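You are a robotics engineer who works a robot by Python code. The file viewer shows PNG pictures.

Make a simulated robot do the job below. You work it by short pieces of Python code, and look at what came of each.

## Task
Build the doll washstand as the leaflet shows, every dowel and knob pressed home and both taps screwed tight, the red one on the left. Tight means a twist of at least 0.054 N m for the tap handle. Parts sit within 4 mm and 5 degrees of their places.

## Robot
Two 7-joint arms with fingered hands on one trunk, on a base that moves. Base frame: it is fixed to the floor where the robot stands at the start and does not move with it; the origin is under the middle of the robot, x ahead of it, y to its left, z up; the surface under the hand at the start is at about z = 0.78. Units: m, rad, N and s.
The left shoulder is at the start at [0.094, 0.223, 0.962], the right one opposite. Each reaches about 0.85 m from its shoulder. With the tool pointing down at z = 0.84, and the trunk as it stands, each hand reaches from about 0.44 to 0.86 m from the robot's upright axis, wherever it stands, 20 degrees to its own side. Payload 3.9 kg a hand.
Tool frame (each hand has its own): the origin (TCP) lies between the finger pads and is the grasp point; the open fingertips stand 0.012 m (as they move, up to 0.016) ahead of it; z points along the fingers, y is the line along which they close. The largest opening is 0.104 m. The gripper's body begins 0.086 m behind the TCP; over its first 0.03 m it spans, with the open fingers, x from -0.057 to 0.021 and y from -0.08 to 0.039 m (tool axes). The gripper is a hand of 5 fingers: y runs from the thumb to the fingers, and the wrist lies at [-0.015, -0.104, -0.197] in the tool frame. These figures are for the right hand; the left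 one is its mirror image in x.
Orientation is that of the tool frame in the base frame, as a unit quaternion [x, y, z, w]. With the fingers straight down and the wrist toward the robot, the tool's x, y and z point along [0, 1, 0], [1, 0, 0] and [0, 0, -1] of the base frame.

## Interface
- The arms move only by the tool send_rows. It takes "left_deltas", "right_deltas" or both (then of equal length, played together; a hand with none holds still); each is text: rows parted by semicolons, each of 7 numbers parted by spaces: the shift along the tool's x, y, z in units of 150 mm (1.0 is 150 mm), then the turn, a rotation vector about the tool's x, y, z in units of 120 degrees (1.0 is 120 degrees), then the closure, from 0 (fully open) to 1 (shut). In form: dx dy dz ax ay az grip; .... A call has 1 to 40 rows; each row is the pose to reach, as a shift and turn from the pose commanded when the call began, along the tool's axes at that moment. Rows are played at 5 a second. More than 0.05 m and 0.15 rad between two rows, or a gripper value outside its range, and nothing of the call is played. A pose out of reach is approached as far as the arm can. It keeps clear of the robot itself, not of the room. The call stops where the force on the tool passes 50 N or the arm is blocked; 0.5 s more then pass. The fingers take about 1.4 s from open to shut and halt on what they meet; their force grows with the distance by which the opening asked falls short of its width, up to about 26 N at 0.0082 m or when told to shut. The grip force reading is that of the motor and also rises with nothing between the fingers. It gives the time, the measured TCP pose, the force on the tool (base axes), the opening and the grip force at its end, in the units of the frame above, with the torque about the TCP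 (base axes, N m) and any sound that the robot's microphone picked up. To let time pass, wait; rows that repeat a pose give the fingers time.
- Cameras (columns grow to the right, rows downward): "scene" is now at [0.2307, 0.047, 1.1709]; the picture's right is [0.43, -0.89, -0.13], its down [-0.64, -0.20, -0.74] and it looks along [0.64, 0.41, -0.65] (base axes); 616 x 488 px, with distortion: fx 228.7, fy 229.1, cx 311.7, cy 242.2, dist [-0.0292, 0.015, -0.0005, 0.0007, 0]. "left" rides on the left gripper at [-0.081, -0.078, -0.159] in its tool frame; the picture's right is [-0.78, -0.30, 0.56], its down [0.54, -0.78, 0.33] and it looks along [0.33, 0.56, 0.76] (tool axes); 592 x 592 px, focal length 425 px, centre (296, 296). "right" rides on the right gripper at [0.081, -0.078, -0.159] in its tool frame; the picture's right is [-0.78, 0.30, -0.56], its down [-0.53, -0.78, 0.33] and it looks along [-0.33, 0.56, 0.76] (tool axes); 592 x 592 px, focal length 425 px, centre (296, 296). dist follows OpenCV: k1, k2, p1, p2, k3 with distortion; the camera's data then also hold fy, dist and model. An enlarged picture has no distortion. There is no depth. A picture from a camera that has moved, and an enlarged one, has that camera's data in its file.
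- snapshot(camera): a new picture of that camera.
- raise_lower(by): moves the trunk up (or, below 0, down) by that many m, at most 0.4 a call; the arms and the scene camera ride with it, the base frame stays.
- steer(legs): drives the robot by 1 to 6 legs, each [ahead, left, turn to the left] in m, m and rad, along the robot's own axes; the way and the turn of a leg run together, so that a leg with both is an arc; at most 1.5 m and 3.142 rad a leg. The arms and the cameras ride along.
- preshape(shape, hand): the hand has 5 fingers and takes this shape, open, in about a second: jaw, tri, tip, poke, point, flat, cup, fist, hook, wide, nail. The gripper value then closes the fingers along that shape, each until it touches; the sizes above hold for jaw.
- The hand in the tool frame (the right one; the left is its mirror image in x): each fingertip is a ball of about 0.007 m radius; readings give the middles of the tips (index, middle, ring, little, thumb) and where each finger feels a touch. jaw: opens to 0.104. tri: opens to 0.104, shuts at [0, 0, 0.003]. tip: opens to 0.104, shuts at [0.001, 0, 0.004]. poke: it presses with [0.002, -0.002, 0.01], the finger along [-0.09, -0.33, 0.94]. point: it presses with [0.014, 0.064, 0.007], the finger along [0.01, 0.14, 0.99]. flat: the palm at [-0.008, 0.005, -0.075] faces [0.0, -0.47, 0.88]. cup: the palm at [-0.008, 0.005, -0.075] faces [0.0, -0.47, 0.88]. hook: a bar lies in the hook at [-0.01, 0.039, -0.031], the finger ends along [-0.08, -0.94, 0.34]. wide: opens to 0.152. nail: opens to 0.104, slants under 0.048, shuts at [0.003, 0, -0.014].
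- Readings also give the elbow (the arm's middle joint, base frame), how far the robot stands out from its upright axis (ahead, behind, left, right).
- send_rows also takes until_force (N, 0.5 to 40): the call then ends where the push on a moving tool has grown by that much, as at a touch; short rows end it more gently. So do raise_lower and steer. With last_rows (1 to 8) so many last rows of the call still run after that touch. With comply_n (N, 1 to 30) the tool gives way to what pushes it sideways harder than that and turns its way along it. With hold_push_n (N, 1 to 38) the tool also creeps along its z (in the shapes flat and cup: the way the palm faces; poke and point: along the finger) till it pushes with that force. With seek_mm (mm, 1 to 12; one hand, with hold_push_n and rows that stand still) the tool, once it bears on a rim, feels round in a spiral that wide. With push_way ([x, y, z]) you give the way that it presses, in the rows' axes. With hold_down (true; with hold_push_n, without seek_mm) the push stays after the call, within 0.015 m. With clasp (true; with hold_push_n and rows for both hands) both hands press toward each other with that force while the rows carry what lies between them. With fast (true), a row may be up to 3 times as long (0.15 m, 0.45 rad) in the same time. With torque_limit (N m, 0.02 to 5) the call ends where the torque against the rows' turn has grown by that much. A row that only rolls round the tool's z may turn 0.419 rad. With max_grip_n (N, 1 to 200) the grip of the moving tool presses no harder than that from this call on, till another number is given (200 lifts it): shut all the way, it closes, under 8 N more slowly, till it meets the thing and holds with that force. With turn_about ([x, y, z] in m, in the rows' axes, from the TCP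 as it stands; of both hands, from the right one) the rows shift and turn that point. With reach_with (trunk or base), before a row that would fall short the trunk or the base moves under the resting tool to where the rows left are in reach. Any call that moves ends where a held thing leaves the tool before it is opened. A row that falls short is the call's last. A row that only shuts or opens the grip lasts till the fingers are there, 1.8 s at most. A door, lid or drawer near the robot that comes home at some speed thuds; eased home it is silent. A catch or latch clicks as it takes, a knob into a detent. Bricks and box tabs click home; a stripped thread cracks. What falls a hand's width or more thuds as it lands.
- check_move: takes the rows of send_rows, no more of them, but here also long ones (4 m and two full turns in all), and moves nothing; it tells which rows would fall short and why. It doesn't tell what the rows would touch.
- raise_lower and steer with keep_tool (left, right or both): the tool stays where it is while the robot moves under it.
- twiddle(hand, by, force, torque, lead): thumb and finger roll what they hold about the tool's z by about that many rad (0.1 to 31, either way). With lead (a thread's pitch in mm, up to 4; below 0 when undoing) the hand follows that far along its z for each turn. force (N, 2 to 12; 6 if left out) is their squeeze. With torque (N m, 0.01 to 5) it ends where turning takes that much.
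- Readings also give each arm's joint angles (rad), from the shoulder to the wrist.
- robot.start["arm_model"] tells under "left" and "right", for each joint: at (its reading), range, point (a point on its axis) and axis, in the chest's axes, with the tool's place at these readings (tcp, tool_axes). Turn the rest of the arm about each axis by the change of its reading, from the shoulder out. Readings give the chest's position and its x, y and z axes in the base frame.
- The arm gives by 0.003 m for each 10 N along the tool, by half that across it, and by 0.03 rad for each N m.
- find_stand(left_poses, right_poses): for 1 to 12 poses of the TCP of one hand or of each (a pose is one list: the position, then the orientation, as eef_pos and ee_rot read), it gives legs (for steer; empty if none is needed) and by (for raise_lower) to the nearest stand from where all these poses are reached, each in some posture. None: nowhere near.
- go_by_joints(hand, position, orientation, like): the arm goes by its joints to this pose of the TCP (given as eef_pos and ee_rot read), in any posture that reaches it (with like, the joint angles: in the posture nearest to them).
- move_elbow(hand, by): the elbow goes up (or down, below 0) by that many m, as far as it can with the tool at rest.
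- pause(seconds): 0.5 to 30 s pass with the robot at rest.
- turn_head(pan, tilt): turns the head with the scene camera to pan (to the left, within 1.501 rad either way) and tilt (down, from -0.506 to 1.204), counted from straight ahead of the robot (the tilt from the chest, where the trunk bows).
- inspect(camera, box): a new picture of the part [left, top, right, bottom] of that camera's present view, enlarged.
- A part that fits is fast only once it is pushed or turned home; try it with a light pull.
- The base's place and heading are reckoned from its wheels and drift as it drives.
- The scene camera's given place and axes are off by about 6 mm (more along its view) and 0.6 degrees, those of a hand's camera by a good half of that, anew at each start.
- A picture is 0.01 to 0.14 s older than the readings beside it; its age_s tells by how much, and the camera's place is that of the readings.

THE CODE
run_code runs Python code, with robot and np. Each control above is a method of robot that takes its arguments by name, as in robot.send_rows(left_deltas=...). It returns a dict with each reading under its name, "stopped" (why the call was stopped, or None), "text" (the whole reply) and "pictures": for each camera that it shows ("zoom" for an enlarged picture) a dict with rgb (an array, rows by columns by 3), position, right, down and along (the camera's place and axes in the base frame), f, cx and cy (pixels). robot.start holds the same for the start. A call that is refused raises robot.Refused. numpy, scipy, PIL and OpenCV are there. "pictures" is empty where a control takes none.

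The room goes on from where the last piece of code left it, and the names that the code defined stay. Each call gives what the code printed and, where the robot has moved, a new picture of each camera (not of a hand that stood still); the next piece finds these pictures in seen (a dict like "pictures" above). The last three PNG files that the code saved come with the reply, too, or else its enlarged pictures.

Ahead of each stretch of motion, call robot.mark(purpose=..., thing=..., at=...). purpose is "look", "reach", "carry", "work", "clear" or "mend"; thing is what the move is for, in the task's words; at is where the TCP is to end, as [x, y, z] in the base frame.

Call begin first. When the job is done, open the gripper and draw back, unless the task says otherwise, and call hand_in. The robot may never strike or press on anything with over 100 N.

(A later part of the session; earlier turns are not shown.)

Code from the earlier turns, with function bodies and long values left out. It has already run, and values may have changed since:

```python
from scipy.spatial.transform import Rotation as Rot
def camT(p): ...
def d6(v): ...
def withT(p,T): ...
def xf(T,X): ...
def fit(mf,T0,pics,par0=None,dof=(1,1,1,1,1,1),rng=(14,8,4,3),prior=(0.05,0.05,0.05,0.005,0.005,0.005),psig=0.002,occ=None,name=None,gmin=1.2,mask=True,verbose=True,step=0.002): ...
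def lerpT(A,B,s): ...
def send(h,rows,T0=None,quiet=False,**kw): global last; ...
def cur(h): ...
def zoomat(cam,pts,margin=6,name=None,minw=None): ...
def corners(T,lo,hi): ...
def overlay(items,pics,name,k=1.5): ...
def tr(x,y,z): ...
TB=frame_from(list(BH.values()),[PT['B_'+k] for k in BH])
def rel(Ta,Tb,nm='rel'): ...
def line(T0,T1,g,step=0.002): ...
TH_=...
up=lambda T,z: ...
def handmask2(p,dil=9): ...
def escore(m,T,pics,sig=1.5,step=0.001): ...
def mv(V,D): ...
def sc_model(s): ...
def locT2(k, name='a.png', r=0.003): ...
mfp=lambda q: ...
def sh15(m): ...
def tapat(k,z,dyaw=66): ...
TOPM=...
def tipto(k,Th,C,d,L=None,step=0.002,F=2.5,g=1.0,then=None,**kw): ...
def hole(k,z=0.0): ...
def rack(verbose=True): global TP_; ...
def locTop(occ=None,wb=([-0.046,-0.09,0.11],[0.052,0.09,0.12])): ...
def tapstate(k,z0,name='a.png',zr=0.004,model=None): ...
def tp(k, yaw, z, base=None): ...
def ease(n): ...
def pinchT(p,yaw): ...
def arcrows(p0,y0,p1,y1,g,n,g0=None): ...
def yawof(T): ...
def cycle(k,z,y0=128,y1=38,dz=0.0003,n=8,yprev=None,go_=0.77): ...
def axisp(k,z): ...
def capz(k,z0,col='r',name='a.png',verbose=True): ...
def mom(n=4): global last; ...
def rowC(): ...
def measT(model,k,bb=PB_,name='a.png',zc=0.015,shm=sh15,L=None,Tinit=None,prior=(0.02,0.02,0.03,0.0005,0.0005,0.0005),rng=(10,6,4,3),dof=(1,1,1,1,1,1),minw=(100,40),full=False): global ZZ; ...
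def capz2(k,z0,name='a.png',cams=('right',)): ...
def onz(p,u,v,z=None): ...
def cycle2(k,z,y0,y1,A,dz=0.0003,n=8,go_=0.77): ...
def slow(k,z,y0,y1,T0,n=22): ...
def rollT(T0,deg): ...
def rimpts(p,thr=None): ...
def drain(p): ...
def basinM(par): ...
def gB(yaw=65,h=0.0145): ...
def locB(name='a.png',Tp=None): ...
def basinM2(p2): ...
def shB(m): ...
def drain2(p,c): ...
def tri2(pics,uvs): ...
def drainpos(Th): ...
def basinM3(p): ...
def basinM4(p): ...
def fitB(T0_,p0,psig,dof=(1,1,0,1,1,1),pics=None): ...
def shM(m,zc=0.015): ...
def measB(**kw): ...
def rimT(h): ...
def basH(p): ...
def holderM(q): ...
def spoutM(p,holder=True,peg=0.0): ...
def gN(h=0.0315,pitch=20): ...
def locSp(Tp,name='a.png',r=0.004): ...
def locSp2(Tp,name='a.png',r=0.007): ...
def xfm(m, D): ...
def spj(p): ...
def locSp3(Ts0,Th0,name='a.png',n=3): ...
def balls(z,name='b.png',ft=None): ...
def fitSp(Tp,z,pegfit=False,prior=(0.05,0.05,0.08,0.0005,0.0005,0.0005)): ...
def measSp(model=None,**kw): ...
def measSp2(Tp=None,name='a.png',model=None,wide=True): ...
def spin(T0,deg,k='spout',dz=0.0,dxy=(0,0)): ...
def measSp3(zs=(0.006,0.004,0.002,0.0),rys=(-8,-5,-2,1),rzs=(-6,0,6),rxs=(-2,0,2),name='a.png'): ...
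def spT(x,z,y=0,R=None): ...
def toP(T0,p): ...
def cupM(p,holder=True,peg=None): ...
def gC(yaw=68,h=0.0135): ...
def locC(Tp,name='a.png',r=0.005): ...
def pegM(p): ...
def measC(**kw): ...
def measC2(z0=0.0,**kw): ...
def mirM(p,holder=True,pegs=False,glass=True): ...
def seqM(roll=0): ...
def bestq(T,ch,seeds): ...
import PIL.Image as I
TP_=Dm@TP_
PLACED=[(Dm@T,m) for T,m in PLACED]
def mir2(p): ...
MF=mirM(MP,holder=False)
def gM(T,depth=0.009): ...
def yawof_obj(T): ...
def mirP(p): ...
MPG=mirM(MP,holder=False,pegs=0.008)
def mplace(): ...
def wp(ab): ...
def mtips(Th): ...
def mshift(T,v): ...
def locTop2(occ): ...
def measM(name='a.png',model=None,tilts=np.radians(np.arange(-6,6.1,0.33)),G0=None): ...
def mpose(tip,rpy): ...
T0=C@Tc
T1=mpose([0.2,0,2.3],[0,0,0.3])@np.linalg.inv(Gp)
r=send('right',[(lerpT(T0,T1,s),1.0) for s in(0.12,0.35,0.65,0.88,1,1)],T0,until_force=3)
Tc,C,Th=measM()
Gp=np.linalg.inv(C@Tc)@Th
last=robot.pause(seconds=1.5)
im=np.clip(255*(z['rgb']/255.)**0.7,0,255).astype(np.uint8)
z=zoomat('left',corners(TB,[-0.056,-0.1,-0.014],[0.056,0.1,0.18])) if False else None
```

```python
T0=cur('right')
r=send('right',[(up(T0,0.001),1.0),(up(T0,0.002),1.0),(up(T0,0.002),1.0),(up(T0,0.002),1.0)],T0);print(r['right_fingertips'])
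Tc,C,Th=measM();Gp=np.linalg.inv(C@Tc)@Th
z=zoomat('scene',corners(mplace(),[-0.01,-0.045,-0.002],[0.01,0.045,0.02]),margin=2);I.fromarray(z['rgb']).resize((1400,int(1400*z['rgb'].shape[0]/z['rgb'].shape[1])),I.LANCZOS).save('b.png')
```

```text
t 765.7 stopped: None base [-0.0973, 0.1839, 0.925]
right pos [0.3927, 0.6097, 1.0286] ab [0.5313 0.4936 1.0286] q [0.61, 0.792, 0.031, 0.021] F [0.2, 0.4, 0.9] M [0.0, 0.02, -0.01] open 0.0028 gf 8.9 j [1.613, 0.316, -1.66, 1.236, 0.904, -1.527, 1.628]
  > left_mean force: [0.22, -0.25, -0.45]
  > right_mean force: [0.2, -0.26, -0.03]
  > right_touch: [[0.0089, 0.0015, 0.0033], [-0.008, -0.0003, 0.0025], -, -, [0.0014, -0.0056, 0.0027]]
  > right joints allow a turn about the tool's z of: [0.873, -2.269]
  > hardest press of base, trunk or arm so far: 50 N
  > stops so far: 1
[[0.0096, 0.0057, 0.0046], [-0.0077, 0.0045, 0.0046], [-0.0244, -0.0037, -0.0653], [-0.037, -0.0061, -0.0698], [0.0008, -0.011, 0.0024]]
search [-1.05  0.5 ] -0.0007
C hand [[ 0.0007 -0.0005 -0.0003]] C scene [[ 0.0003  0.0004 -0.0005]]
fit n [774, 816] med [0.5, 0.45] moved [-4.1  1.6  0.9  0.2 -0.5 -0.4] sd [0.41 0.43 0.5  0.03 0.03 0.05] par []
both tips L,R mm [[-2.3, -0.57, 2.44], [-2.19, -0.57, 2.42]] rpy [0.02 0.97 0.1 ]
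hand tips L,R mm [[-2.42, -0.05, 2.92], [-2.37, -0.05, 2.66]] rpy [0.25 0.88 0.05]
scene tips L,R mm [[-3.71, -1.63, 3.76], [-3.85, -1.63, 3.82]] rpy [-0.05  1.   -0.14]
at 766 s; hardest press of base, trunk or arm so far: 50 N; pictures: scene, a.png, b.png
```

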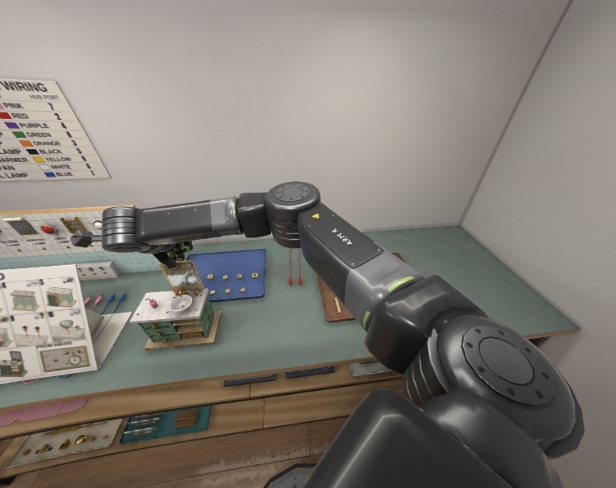

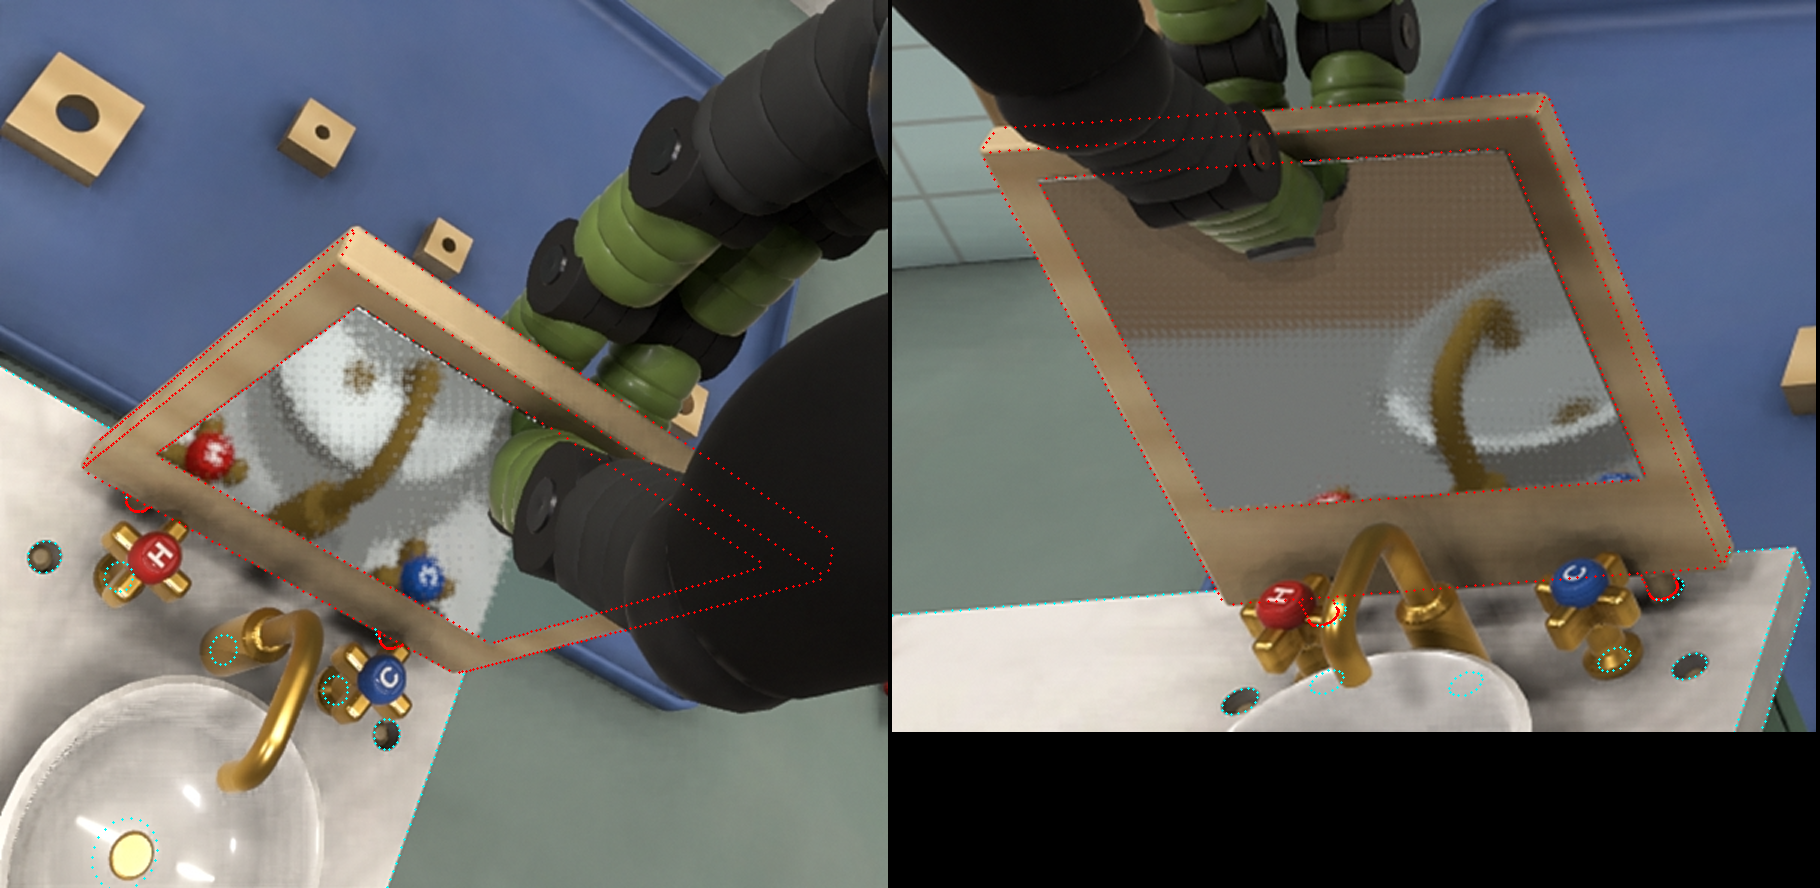

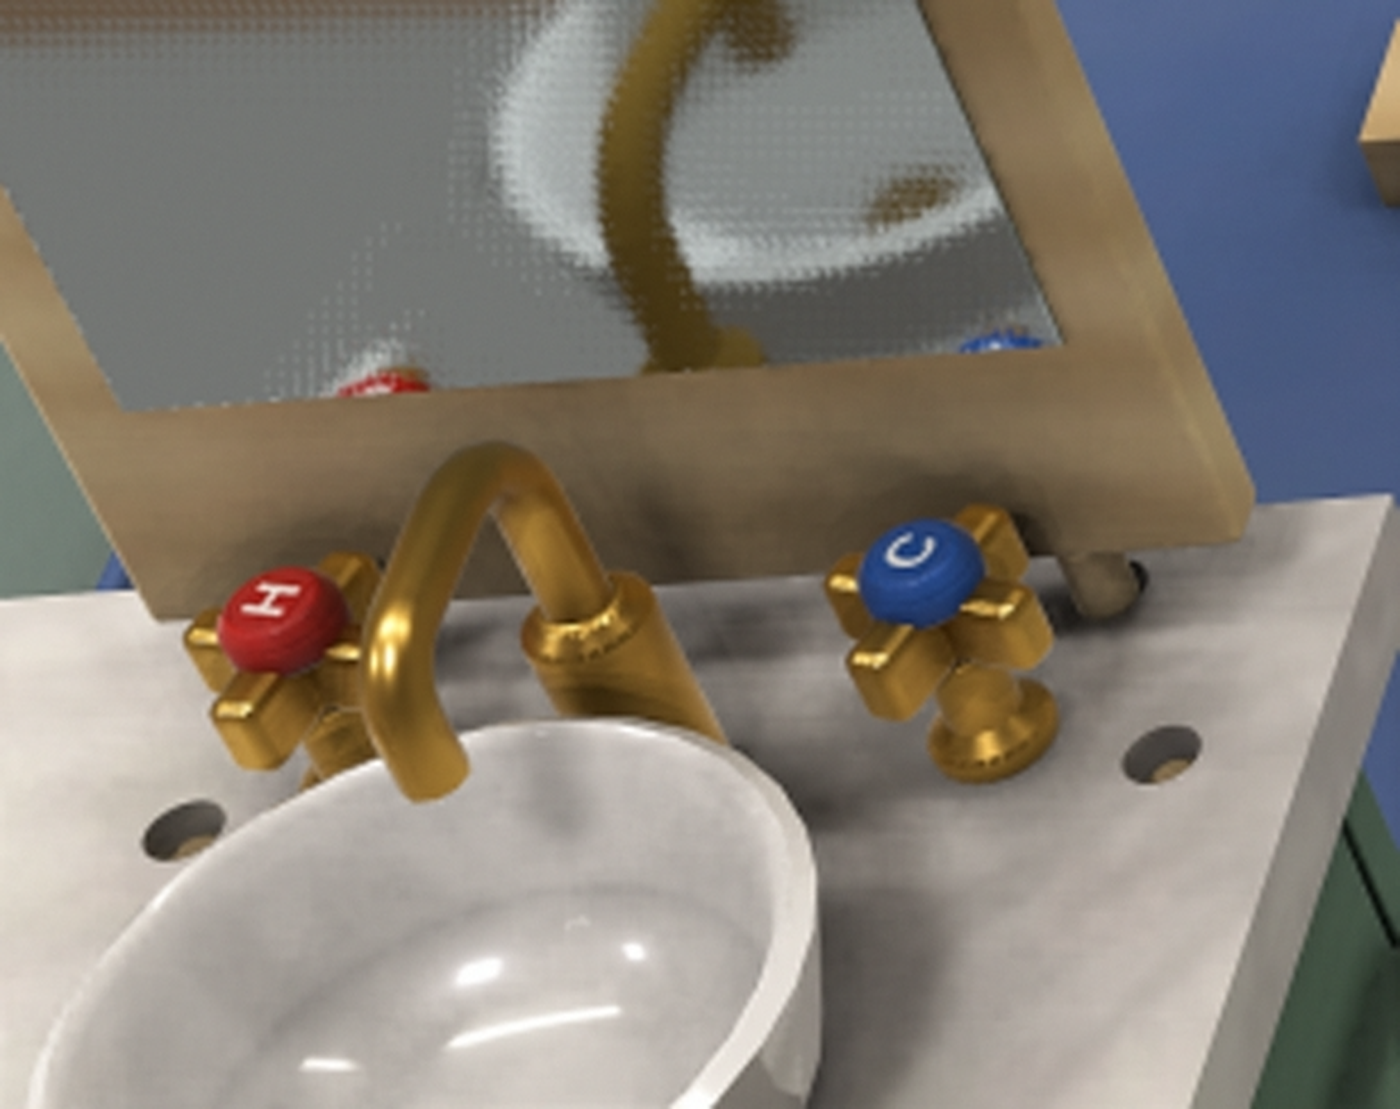

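```python
T0=C@Tc;T1=mshift(T0,[0.0023,0.0004,0.0006])
r=send('right',[(mshift(T0,[0.0008,0.0002,0.0006]),1.0),(T1,1.0),(T1,1.0),(T1,1.0)],T0);print(r['right_fingertips'])
Tc,C,Th=measM();Gp=np.linalg.inv(C@Tc)@Th
z=zoomat('scene',corners(mplace(),[-0.01,-0.045,-0.002],[0.01,0.045,0.02]),margin=2);I.fromarray(z['rgb']).resize((1400,int(1400*z['rgb'].shape[0]/z['rgb'].shape[1])),I.LANCZOS).save('b.png')
```

```text
t 766.6 stopped: None base [-0.0973, 0.1839, 0.925]
right pos [0.396, 0.6102, 1.0292] ab [0.5347 0.4933 1.0292] q [0.61, 0.792, 0.031, 0.021] F [-1.0, 0.6, 0.1] M [0.02, 0.0, 0.01] open 0.0028 gf 9.4 j [1.611, 0.314, -1.658, 1.225, 0.904, -1.522, 1.623]
  > left_mean force: [-0.09, 0.32, -0.37]
  > right_mean force: [-0.02, 0.07, -0.17]
  > right_touch: [[0.009, 0.0003, 0.0042], [-0.0084, 0.0, 0.0031], -, -, [0.0013, -0.0057, 0.0033]]
  > right joints allow a turn about the tool's z of: [0.873, -2.269]
  > hardest press of base, trunk or arm so far: 50 N
  > stops so far: 1
[[0.0096, 0.0057, 0.0046], [-0.0077, 0.0045, 0.0046], [-0.0244, -0.0037, -0.0653], [-0.037, -0.0061, -0.0698], [0.0008, -0.011, 0.0024]]
search [-0.72  0.5 ] 0
C hand [[ 0.0007 -0.0004 -0.0001]] C scene [[ 0.0003  0.0004 -0.0005]]
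fit n [781, 853] med [0.48, 0.5] moved [-4.3  2.6  1.6  0.2 -0.5 -0.5] sd [0.42 0.4  0.47 0.03 0.03 0.05] par []
both tips L,R mm [[2.37, 0.67, 2.77], [1.79, 0.67, 2.56]] rpy [ 0.2   0.07 -0.55]
hand tips L,R mm [[2.26, 1.24, 3.37], [1.58, 1.24, 2.9]] rpy [ 0.45 -0.09 -0.65]
scene tips L,R mm [[0.37, -0.83, 4.89], [-0.6, -0.82, 4.72]] rpy [ 0.16  0.02 -0.92]
at 767 s; hardest press of base, trunk or arm so far: 50 N; pictures: scene, a.png, b.png
```

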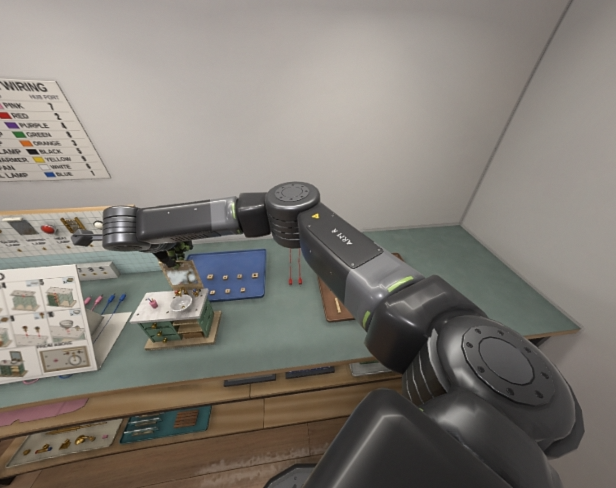

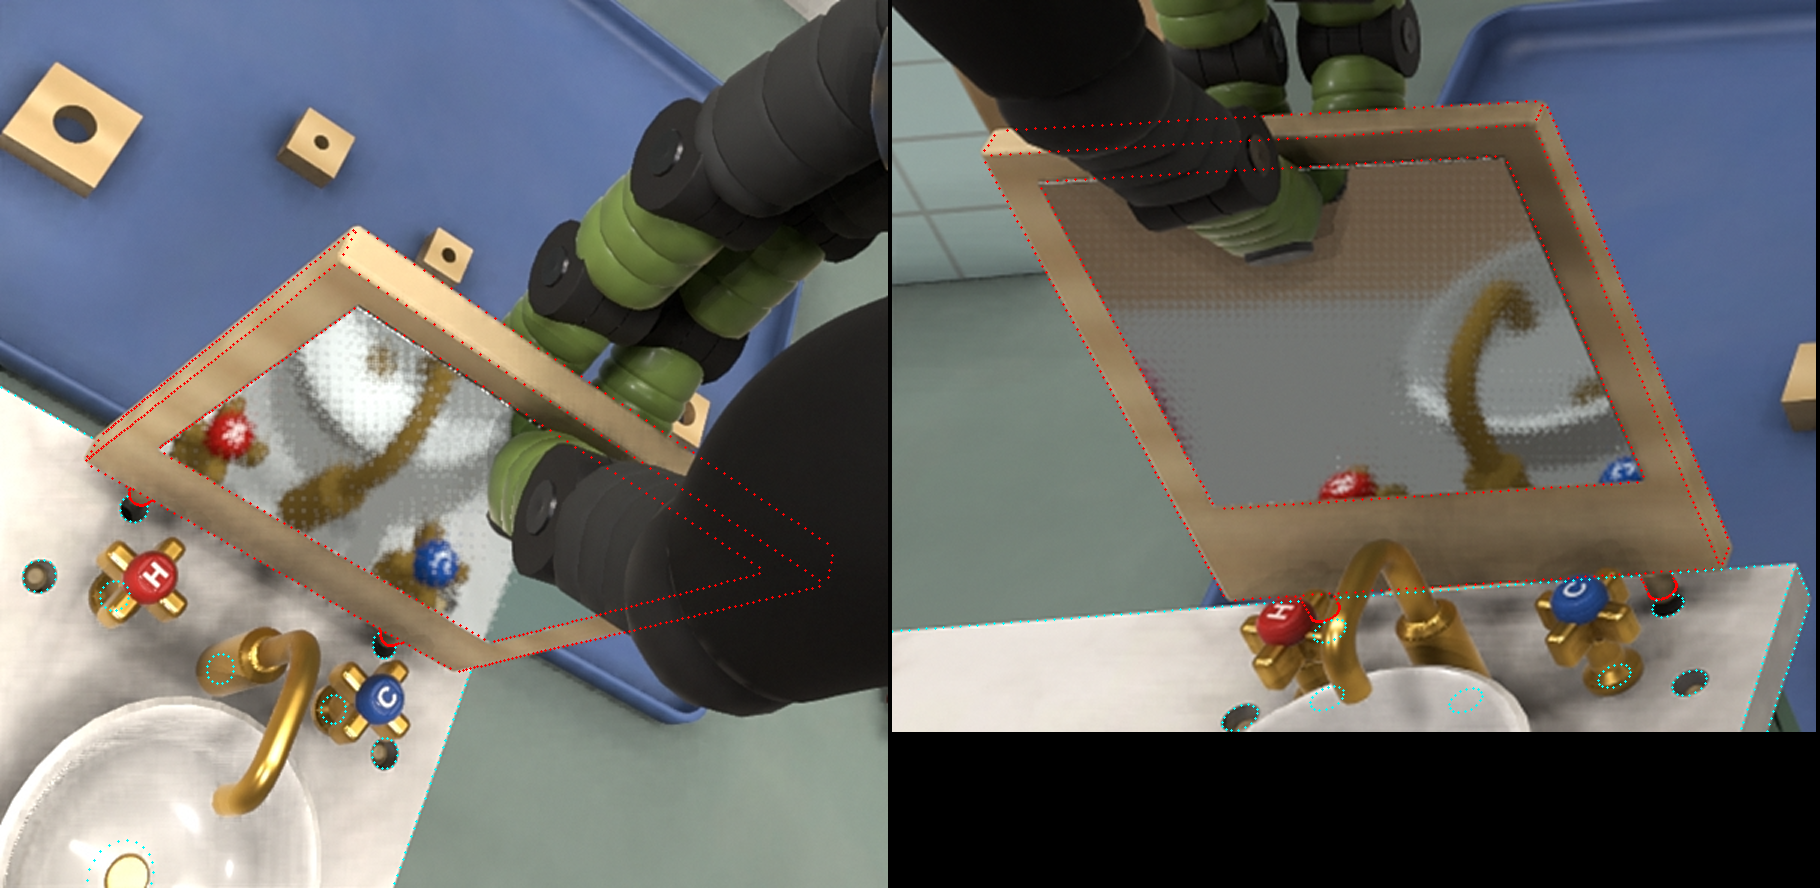

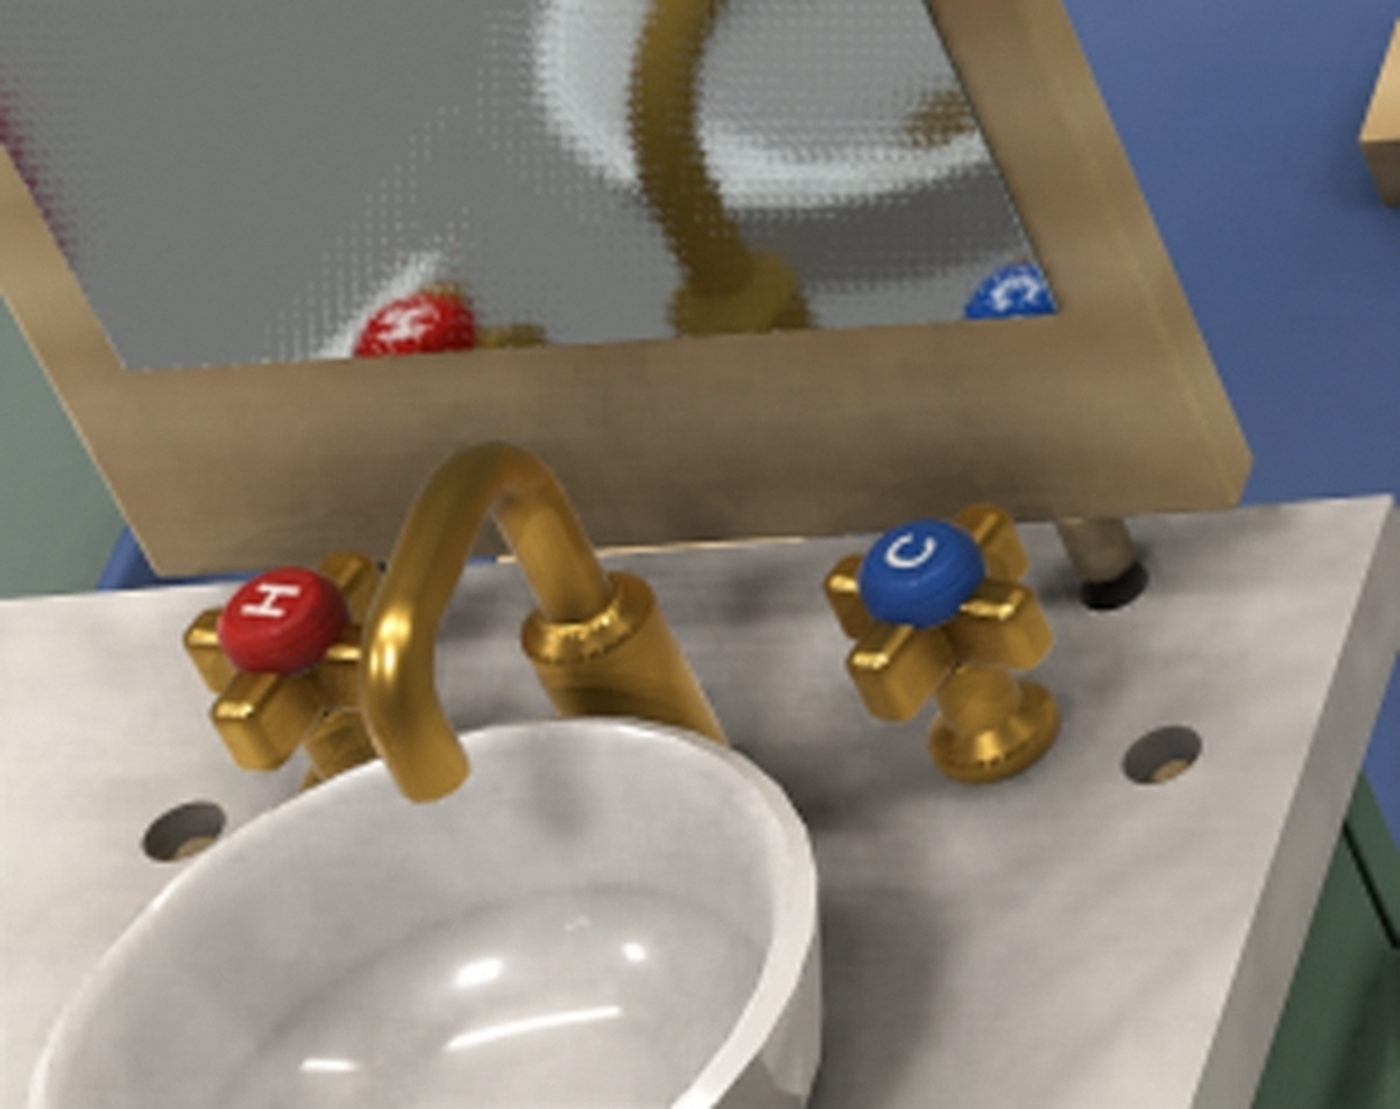

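```python
T0=C@Tc;T1=mshift(T0,[-0.0017,-0.0006,0])
rows=[(mshift(T0,[-0.001,-0.0004,0]),1.0),(T1,1.0)]+line(T1,up(T1,-0.010),1.0,0.001)
r=send('right',rows,T0,until_force=4);print(r['right_fingertips'])
Tc,C,Th=measM();Gp=np.linalg.inv(C@Tc)@Th
z=zoomat('scene',corners(mplace(),[-0.01,-0.045,-0.002],[0.01,0.045,0.02]),margin=2);I.fromarray(z['rgb']).resize((1400,int(1400*z['rgb'].shape[0]/z['rgb'].shape[1])),I.LANCZOS).save('b.png')
```

```text
t 769.1 stopped: stopped in row 10 (right hand): the force on the tool changed by as much as was asked; the commanded pose now lies on the row's line, as far along as the tool got base [-0.0973, 0.1839, 0.925]
right pos [0.3943, 0.6096, 1.0254] ab [0.5329 0.4931 1.0254] q [0.61, 0.792, 0.031, 0.021] F [-0.9, -1.1, 1.0] M [-0.01, 0.02, 0.0] open 0.0028 gf 8.9 j [1.604, 0.314, -1.658, 1.232, 0.897, -1.524, 1.63]
  > right_touch: [[0.0098, 0.0008, 0.004], [-0.0079, 0.0001, 0.0031], -, -, [0.0011, -0.0048, 0.0034]]
  > right joints allow a turn about the tool's z of: [0.873, -2.269]
  > hardest press of base, trunk or arm so far: 50 N
  > stops so far: 1
  > stopped in row 10 (right hand): the force on the tool changed by as much as was asked; the commanded pose now lies on the row's line, as far along as the tool got
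[[0.0096, 0.0057, 0.0046], [-0.0077, 0.0045, 0.0046], [-0.0244, -0.0037, -0.0653], [-0.037, -0.0061, -0.0698], [0.0008, -0.011, 0.0024]]
search [-0.39  0.  ] -0.0007
C hand [[ 0.001   0.0005 -0.0012]] C scene [[ 0.0003  0.0005 -0.0006]]
fit n [722, 762] med [0.52, 0.45] moved [-3.1  1.4  0.9  0.3 -0.5 -0.4] sd [0.46 0.46 0.49 0.03 0.03 0.05] par []
both tips L,R mm [[-0.23, -0.06, -0.71], [0.05, -0.06, -0.88]] rpy [0.17 0.13 0.27]
hand tips L,R mm [[-0.45, 0.46, -0.23], [-0.22, 0.46, -0.59]] rpy [0.35 0.05 0.22]
scene tips L,R mm [[-0.25, -0.1, -0.23], [0.08, -0.1, -0.53]] rpy [ 0.28 -0.05  0.32]
at 769 s; hardest press of base, trunk or arm so far: 50 N; pictures: scene, right, a.png, b.png
```

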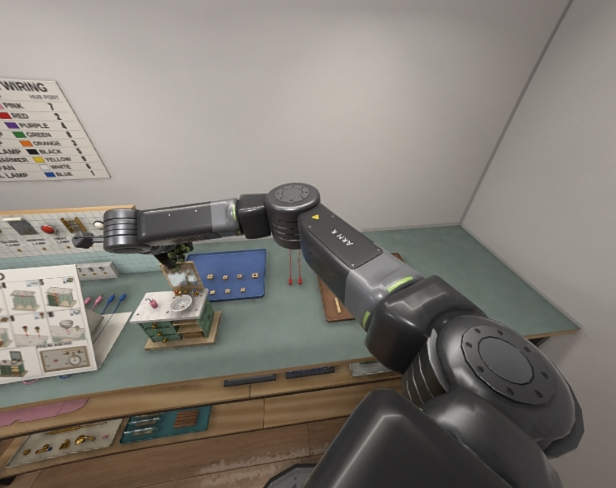

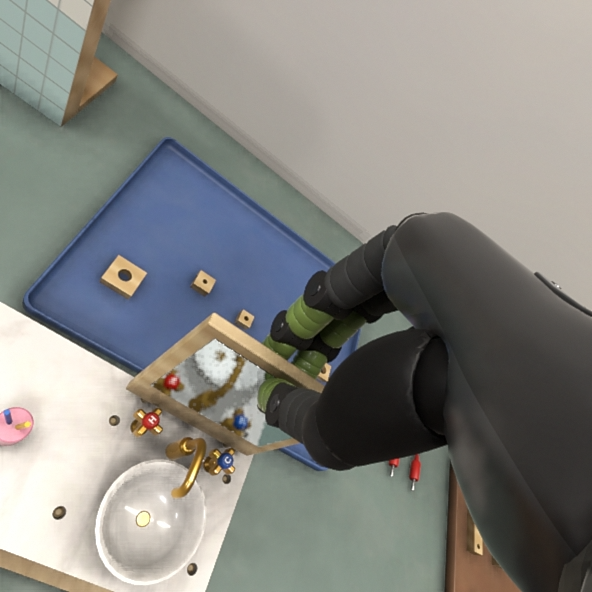

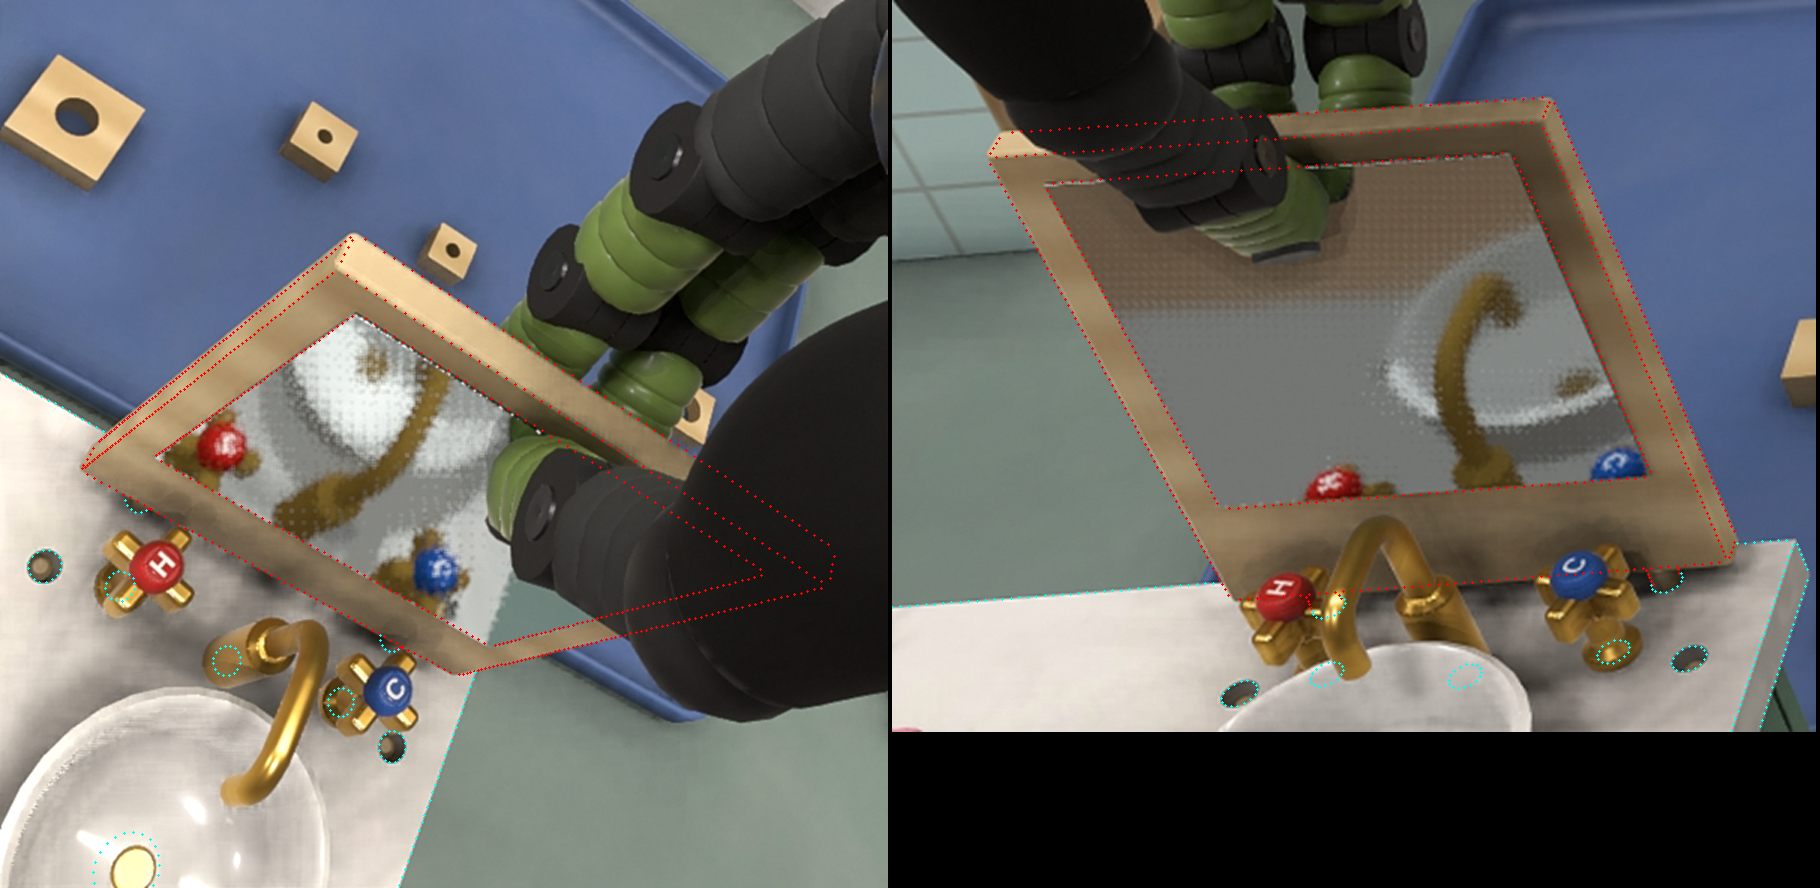

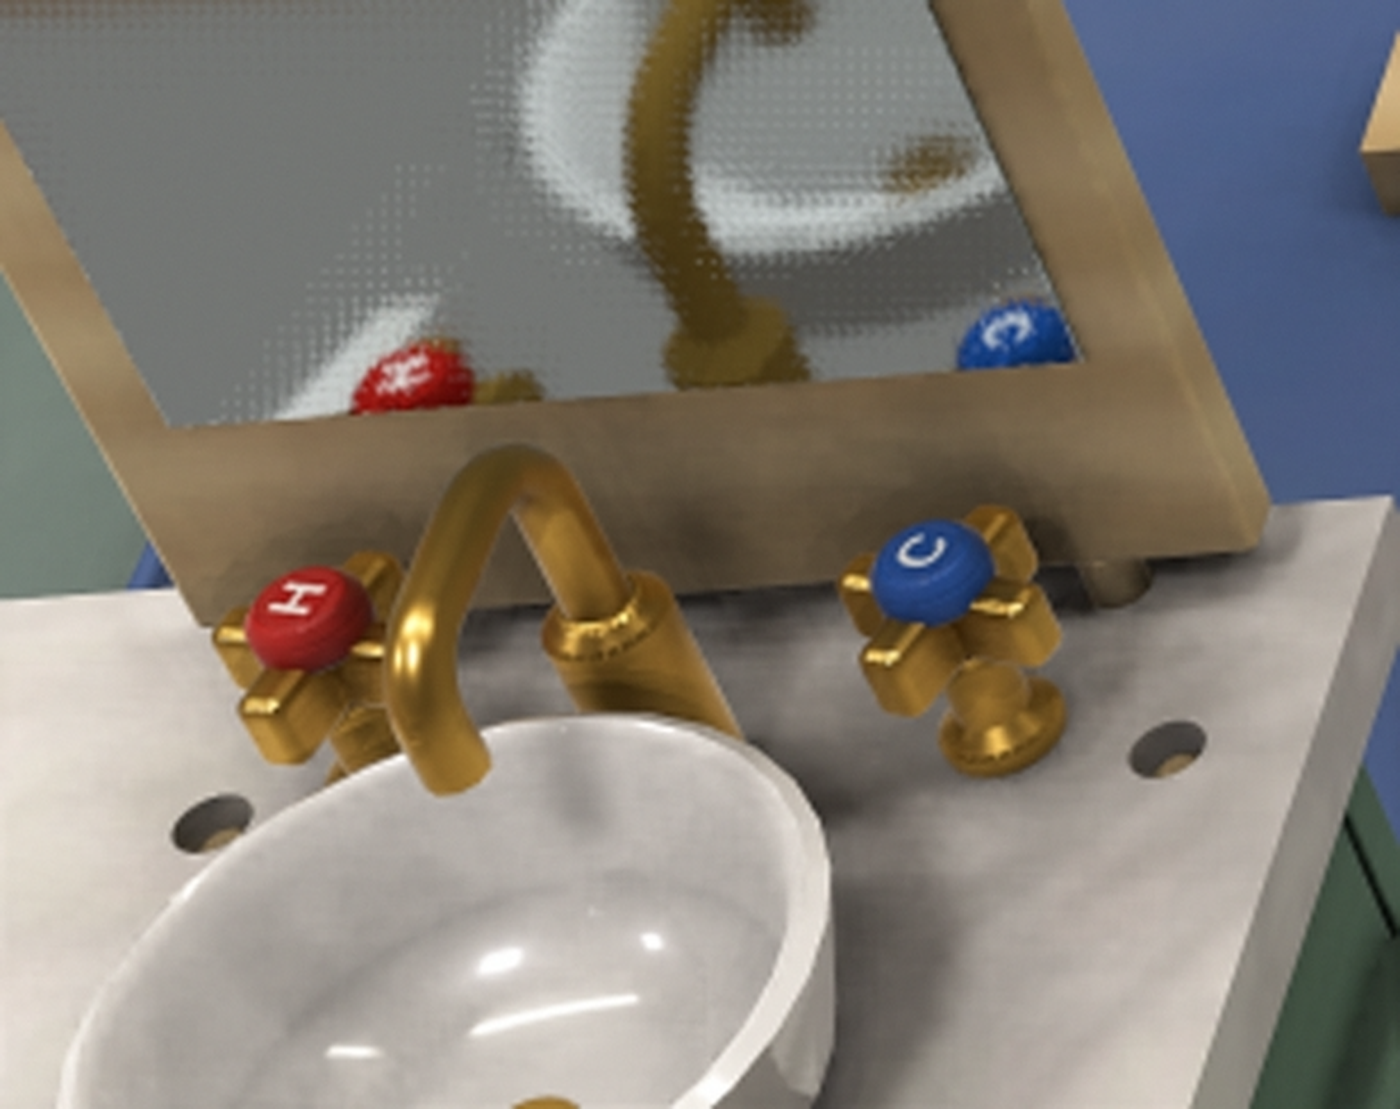

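```python
T0=cur('right')
robot.mark(purpose='work',thing='mirror',at=[float(x) for x in up(T0,-0.0073)[:3,3]])
rows=[(T0,1.0)]*2+line(T0,up(T0,-0.019),1.0,0.00125)
r=send('right',rows,T0,until_force=20,max_grip_n=18);print(r['right_fingertips'])
Tc,C,Th=measM(G0=np.linalg.inv(cur('right'))@np.linalg.inv(C)@mpose([0,0,-7],[0,0,0]),tilts=np.radians(np.arange(-2,2.1,0.33)));Gp=np.linalg.inv(C@Tc)@Th
z=zoomat('scene',corners(mplace(),[-0.01,-0.045,-0.002],[0.01,0.045,0.02]),margin=2);I.fromarray(z['rgb']).resize((1400,int(1400*z['rgb'].shape[0]/z['rgb'].shape[1])),I.LANCZOS).save('b.png')
```

```text
t 772.9 stopped: None base [-0.0973, 0.1839, 0.925]
right pos [0.3944, 0.6097, 1.0181] ab [0.533  0.4932 1.0181] q [0.609, 0.792, 0.037, 0.019] F [0.8, -0.3, 14.8] M [-0.04, -0.03, 0.04] open 0.0009 gf 17.8 j [1.587, 0.316, -1.656, 1.229, 0.876, -1.508, 1.639]
  > right_touch: [[0.0081, 0.0006, 0.0042], [-0.0071, 0.0011, 0.0026], -, -, [0.0009, -0.005, 0.0023]]
  > right joints allow a turn about the tool's z of: [0.873, -2.269]
  > heard: snap
  > hardest press of base, trunk or arm so far: 50 N
  > stops so far: 1
[[0.0073, 0.006, 0.0039], [-0.0077, 0.0045, 0.0046], [-0.0244, -0.0037, -0.0653], [-0.037, -0.0061, -0.0698], [0.0001, -0.0104, 0.002]]
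search [0.64 1.  ] 0
C hand [[ 0.0027 -0.0013 -0.0007]] C scene [[ 0.0004  0.0005 -0.0006]]
fit n [699, 732] med [0.48, 0.37] moved [-10.6   1.7  -0.9   0.3  -0.7  -0.4] sd [0.44 0.45 0.49 0.03 0.03 0.05] par []
both tips L,R mm [[-0.26, -0.03, -6.58], [0.03, -0.03, -6.62]] rpy [0.04 0.56 0.28]
hand tips L,R mm [[-0.56, 0.71, -5.81], [-0.23, 0.71, -6.48]] rpy [0.65 0.46 0.32]
scene tips L,R mm [[-0.25, -0.07, -6.19], [0.04, -0.07, -6.32]] rpy [0.13 0.38 0.28]
at 773 s; hardest press of base, trunk or arm so far: 50 N; pictures: scene, right, a.png, b.png
```

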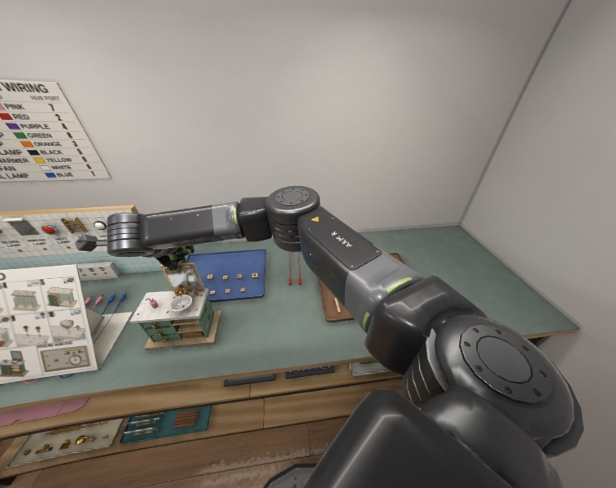

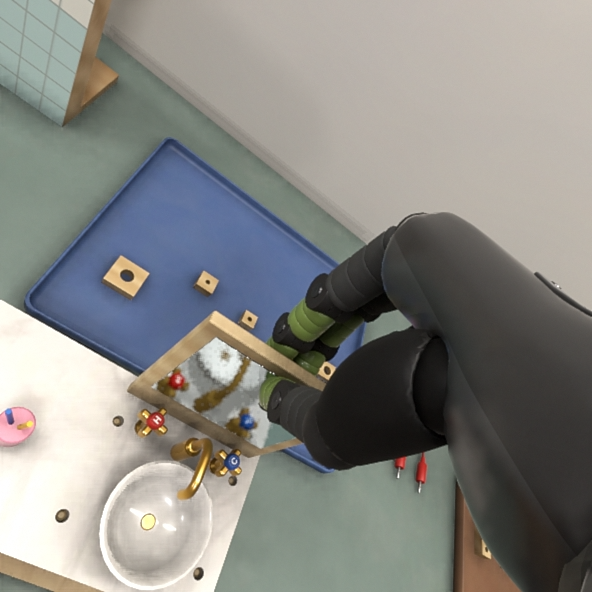

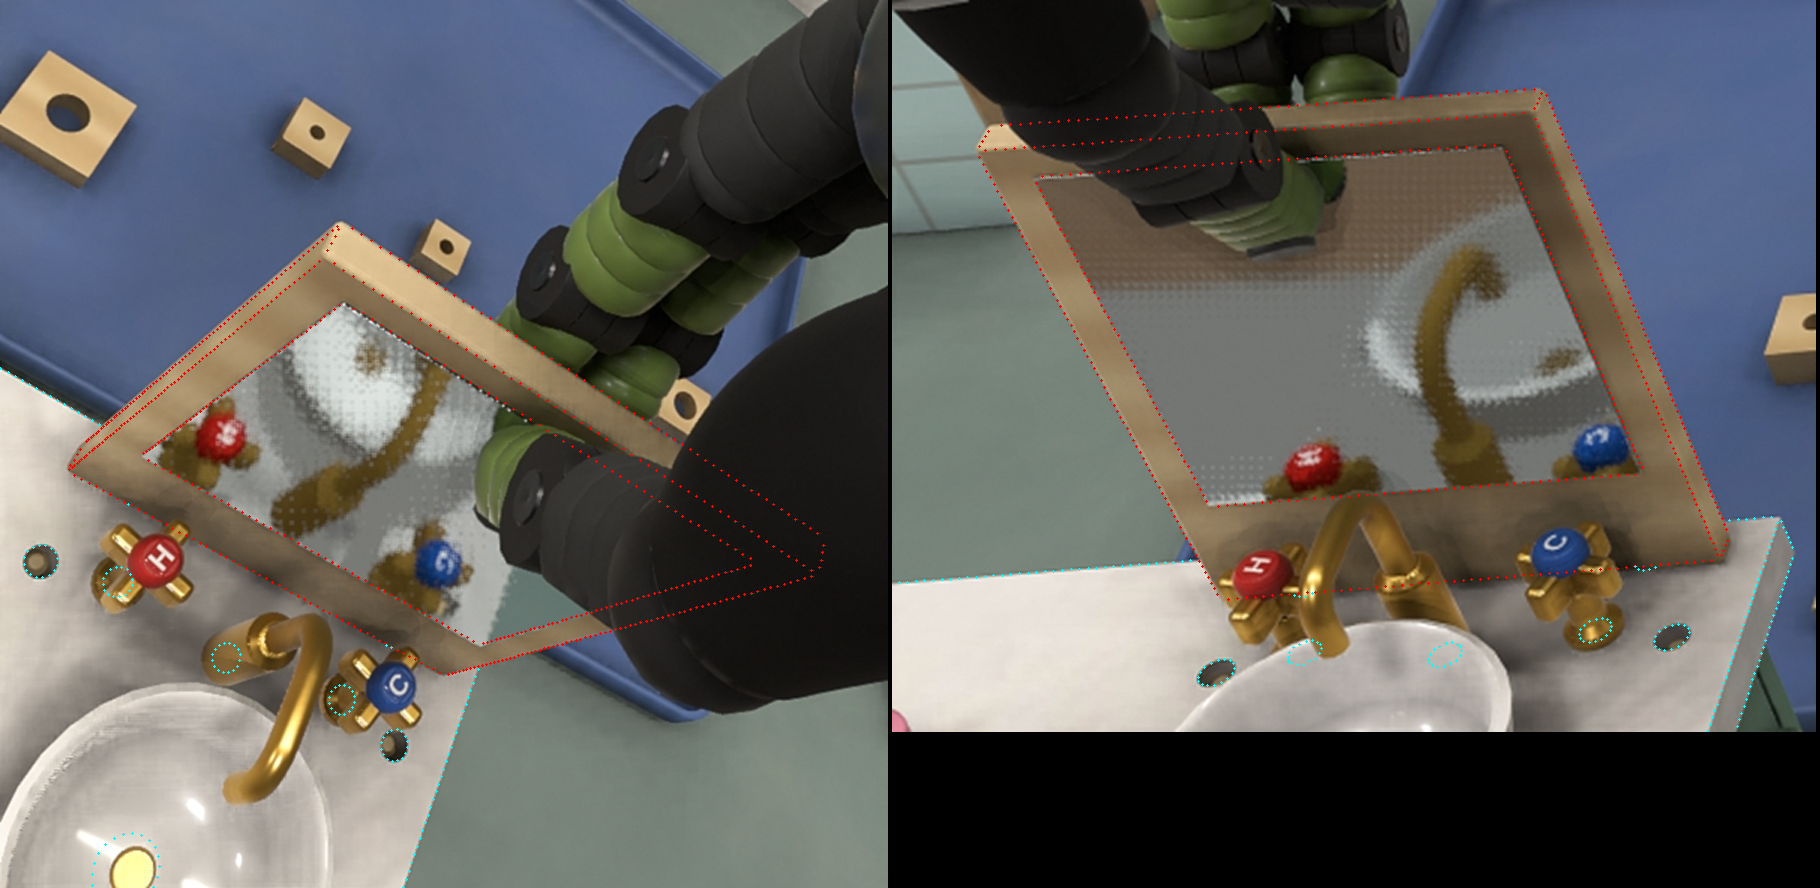

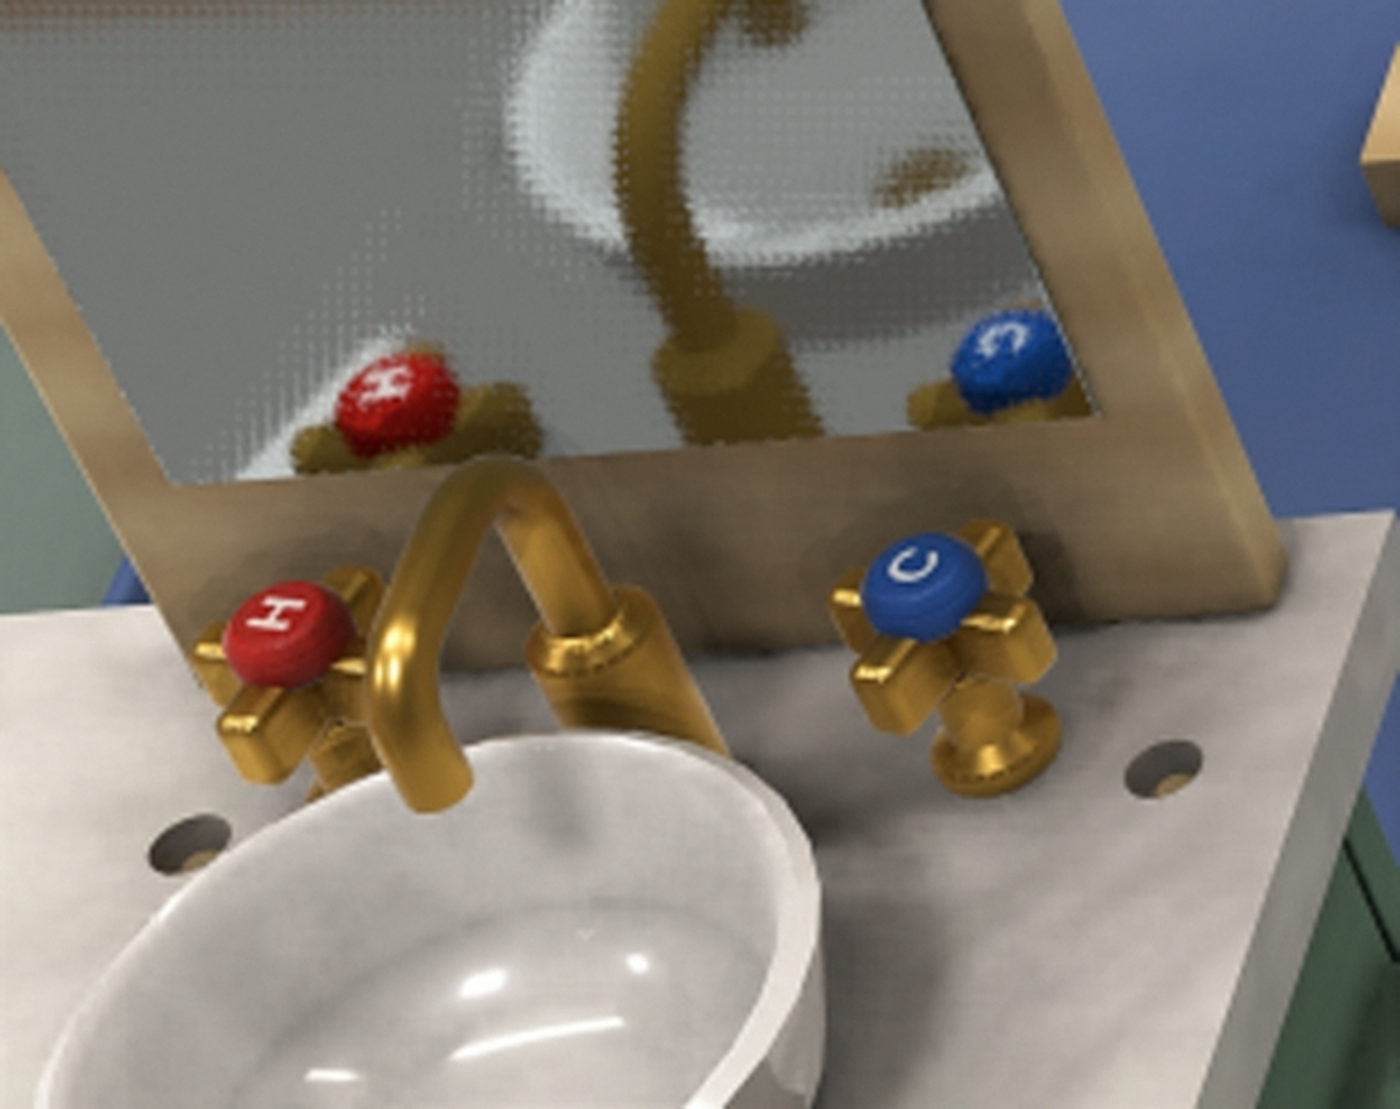

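```python
T0=cur('right');Th_prev=Th.copy()
zA=zoomat('scene',corners(mplace(),[-0.01,-0.045,-0.002],[0.01,0.045,0.02]),margin=2);boxA=None
r=send('right',line(T0,up(T0,-0.007),1.0,0.001)+[(up(T0,-0.007),1.0)]*2,T0,until_force=8);print(r['right_fingertips'])
Tc,C,Th=measM(G0=np.linalg.inv(cur('right'))@np.linalg.inv(C)@mpose([0,0,-7],[0,0,0]),tilts=np.radians(np.arange(-2,2.1,0.33)));Gp=np.linalg.inv(C@Tc)@Th
z=zoomat('scene',corners(mplace(),[-0.01,-0.045,-0.002],[0.01,0.045,0.02]),margin=2);I.fromarray(z['rgb']).resize((1400,int(1400*z['rgb'].shape[0]/z['rgb'].shape[1])),I.LANCZOS).save('b.png')
```

```text
t 774.9 stopped: None base [-0.0973, 0.184, 0.925]
right pos [0.3929, 0.6096, 1.0098] ab [0.5315 0.4934 1.0098] q [0.608, 0.793, 0.037, 0.019] F [-1.2, -0.2, 15.8] M [-0.02, 0.01, 0.03] open 0.0018 gf 17.6 j [1.573, 0.316, -1.66, 1.23, 0.866, -1.499, 1.646]
  > left_mean force: [-0.13, -0.1, -0.57]
  > right_mean force: [0.09, 0.56, 15.56]
  > right_touch: [[0.0098, 0.001, 0.004], [-0.0092, 0.001, 0.0024], -, -, [0.0012, -0.0051, 0.0017]]
  > right joints allow a turn about the tool's z of: [0.873, -2.269]
  > hardest press of base, trunk or arm so far: 50 N
  > stops so far: 1
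[[0.0085, 0.0052, 0.0038], [-0.0088, 0.0049, 0.0045], [-0.0244, -0.0037, -0.0653], [-0.037, -0.0061, -0.0698], [0.0007, -0.0087, 0.0021]]
search [-0.02 -1.  ] 0.0007
C hand [[ 0.0015  0.0002 -0.0004]] C scene [[ 0.0003  0.0004 -0.0003]]
fit n [675, 741] med [0.49, 0.47] moved [-4.   1.8  0.9  0.3 -0.6 -0.6] sd [0.47 0.49 0.52 0.03 0.03 0.05] par []
both tips L,R mm [[-0.3, -0.12, -6.69], [0.02, -0.12, -6.69]] rpy [-0.    0.44  0.3 ]
hand tips L,R mm [[-0.6, 0.51, -5.94], [-0.34, 0.52, -6.18]] rpy [0.23 0.33 0.25]
scene tips L,R mm [[-0.61, -0.42, -5.5], [-0.38, -0.42, -5.71]] rpy [0.2  0.06 0.23]
at 775 s; hardest press of base, trunk or arm so far: 50 N; pictures: scene, right, a.png, b.png
```

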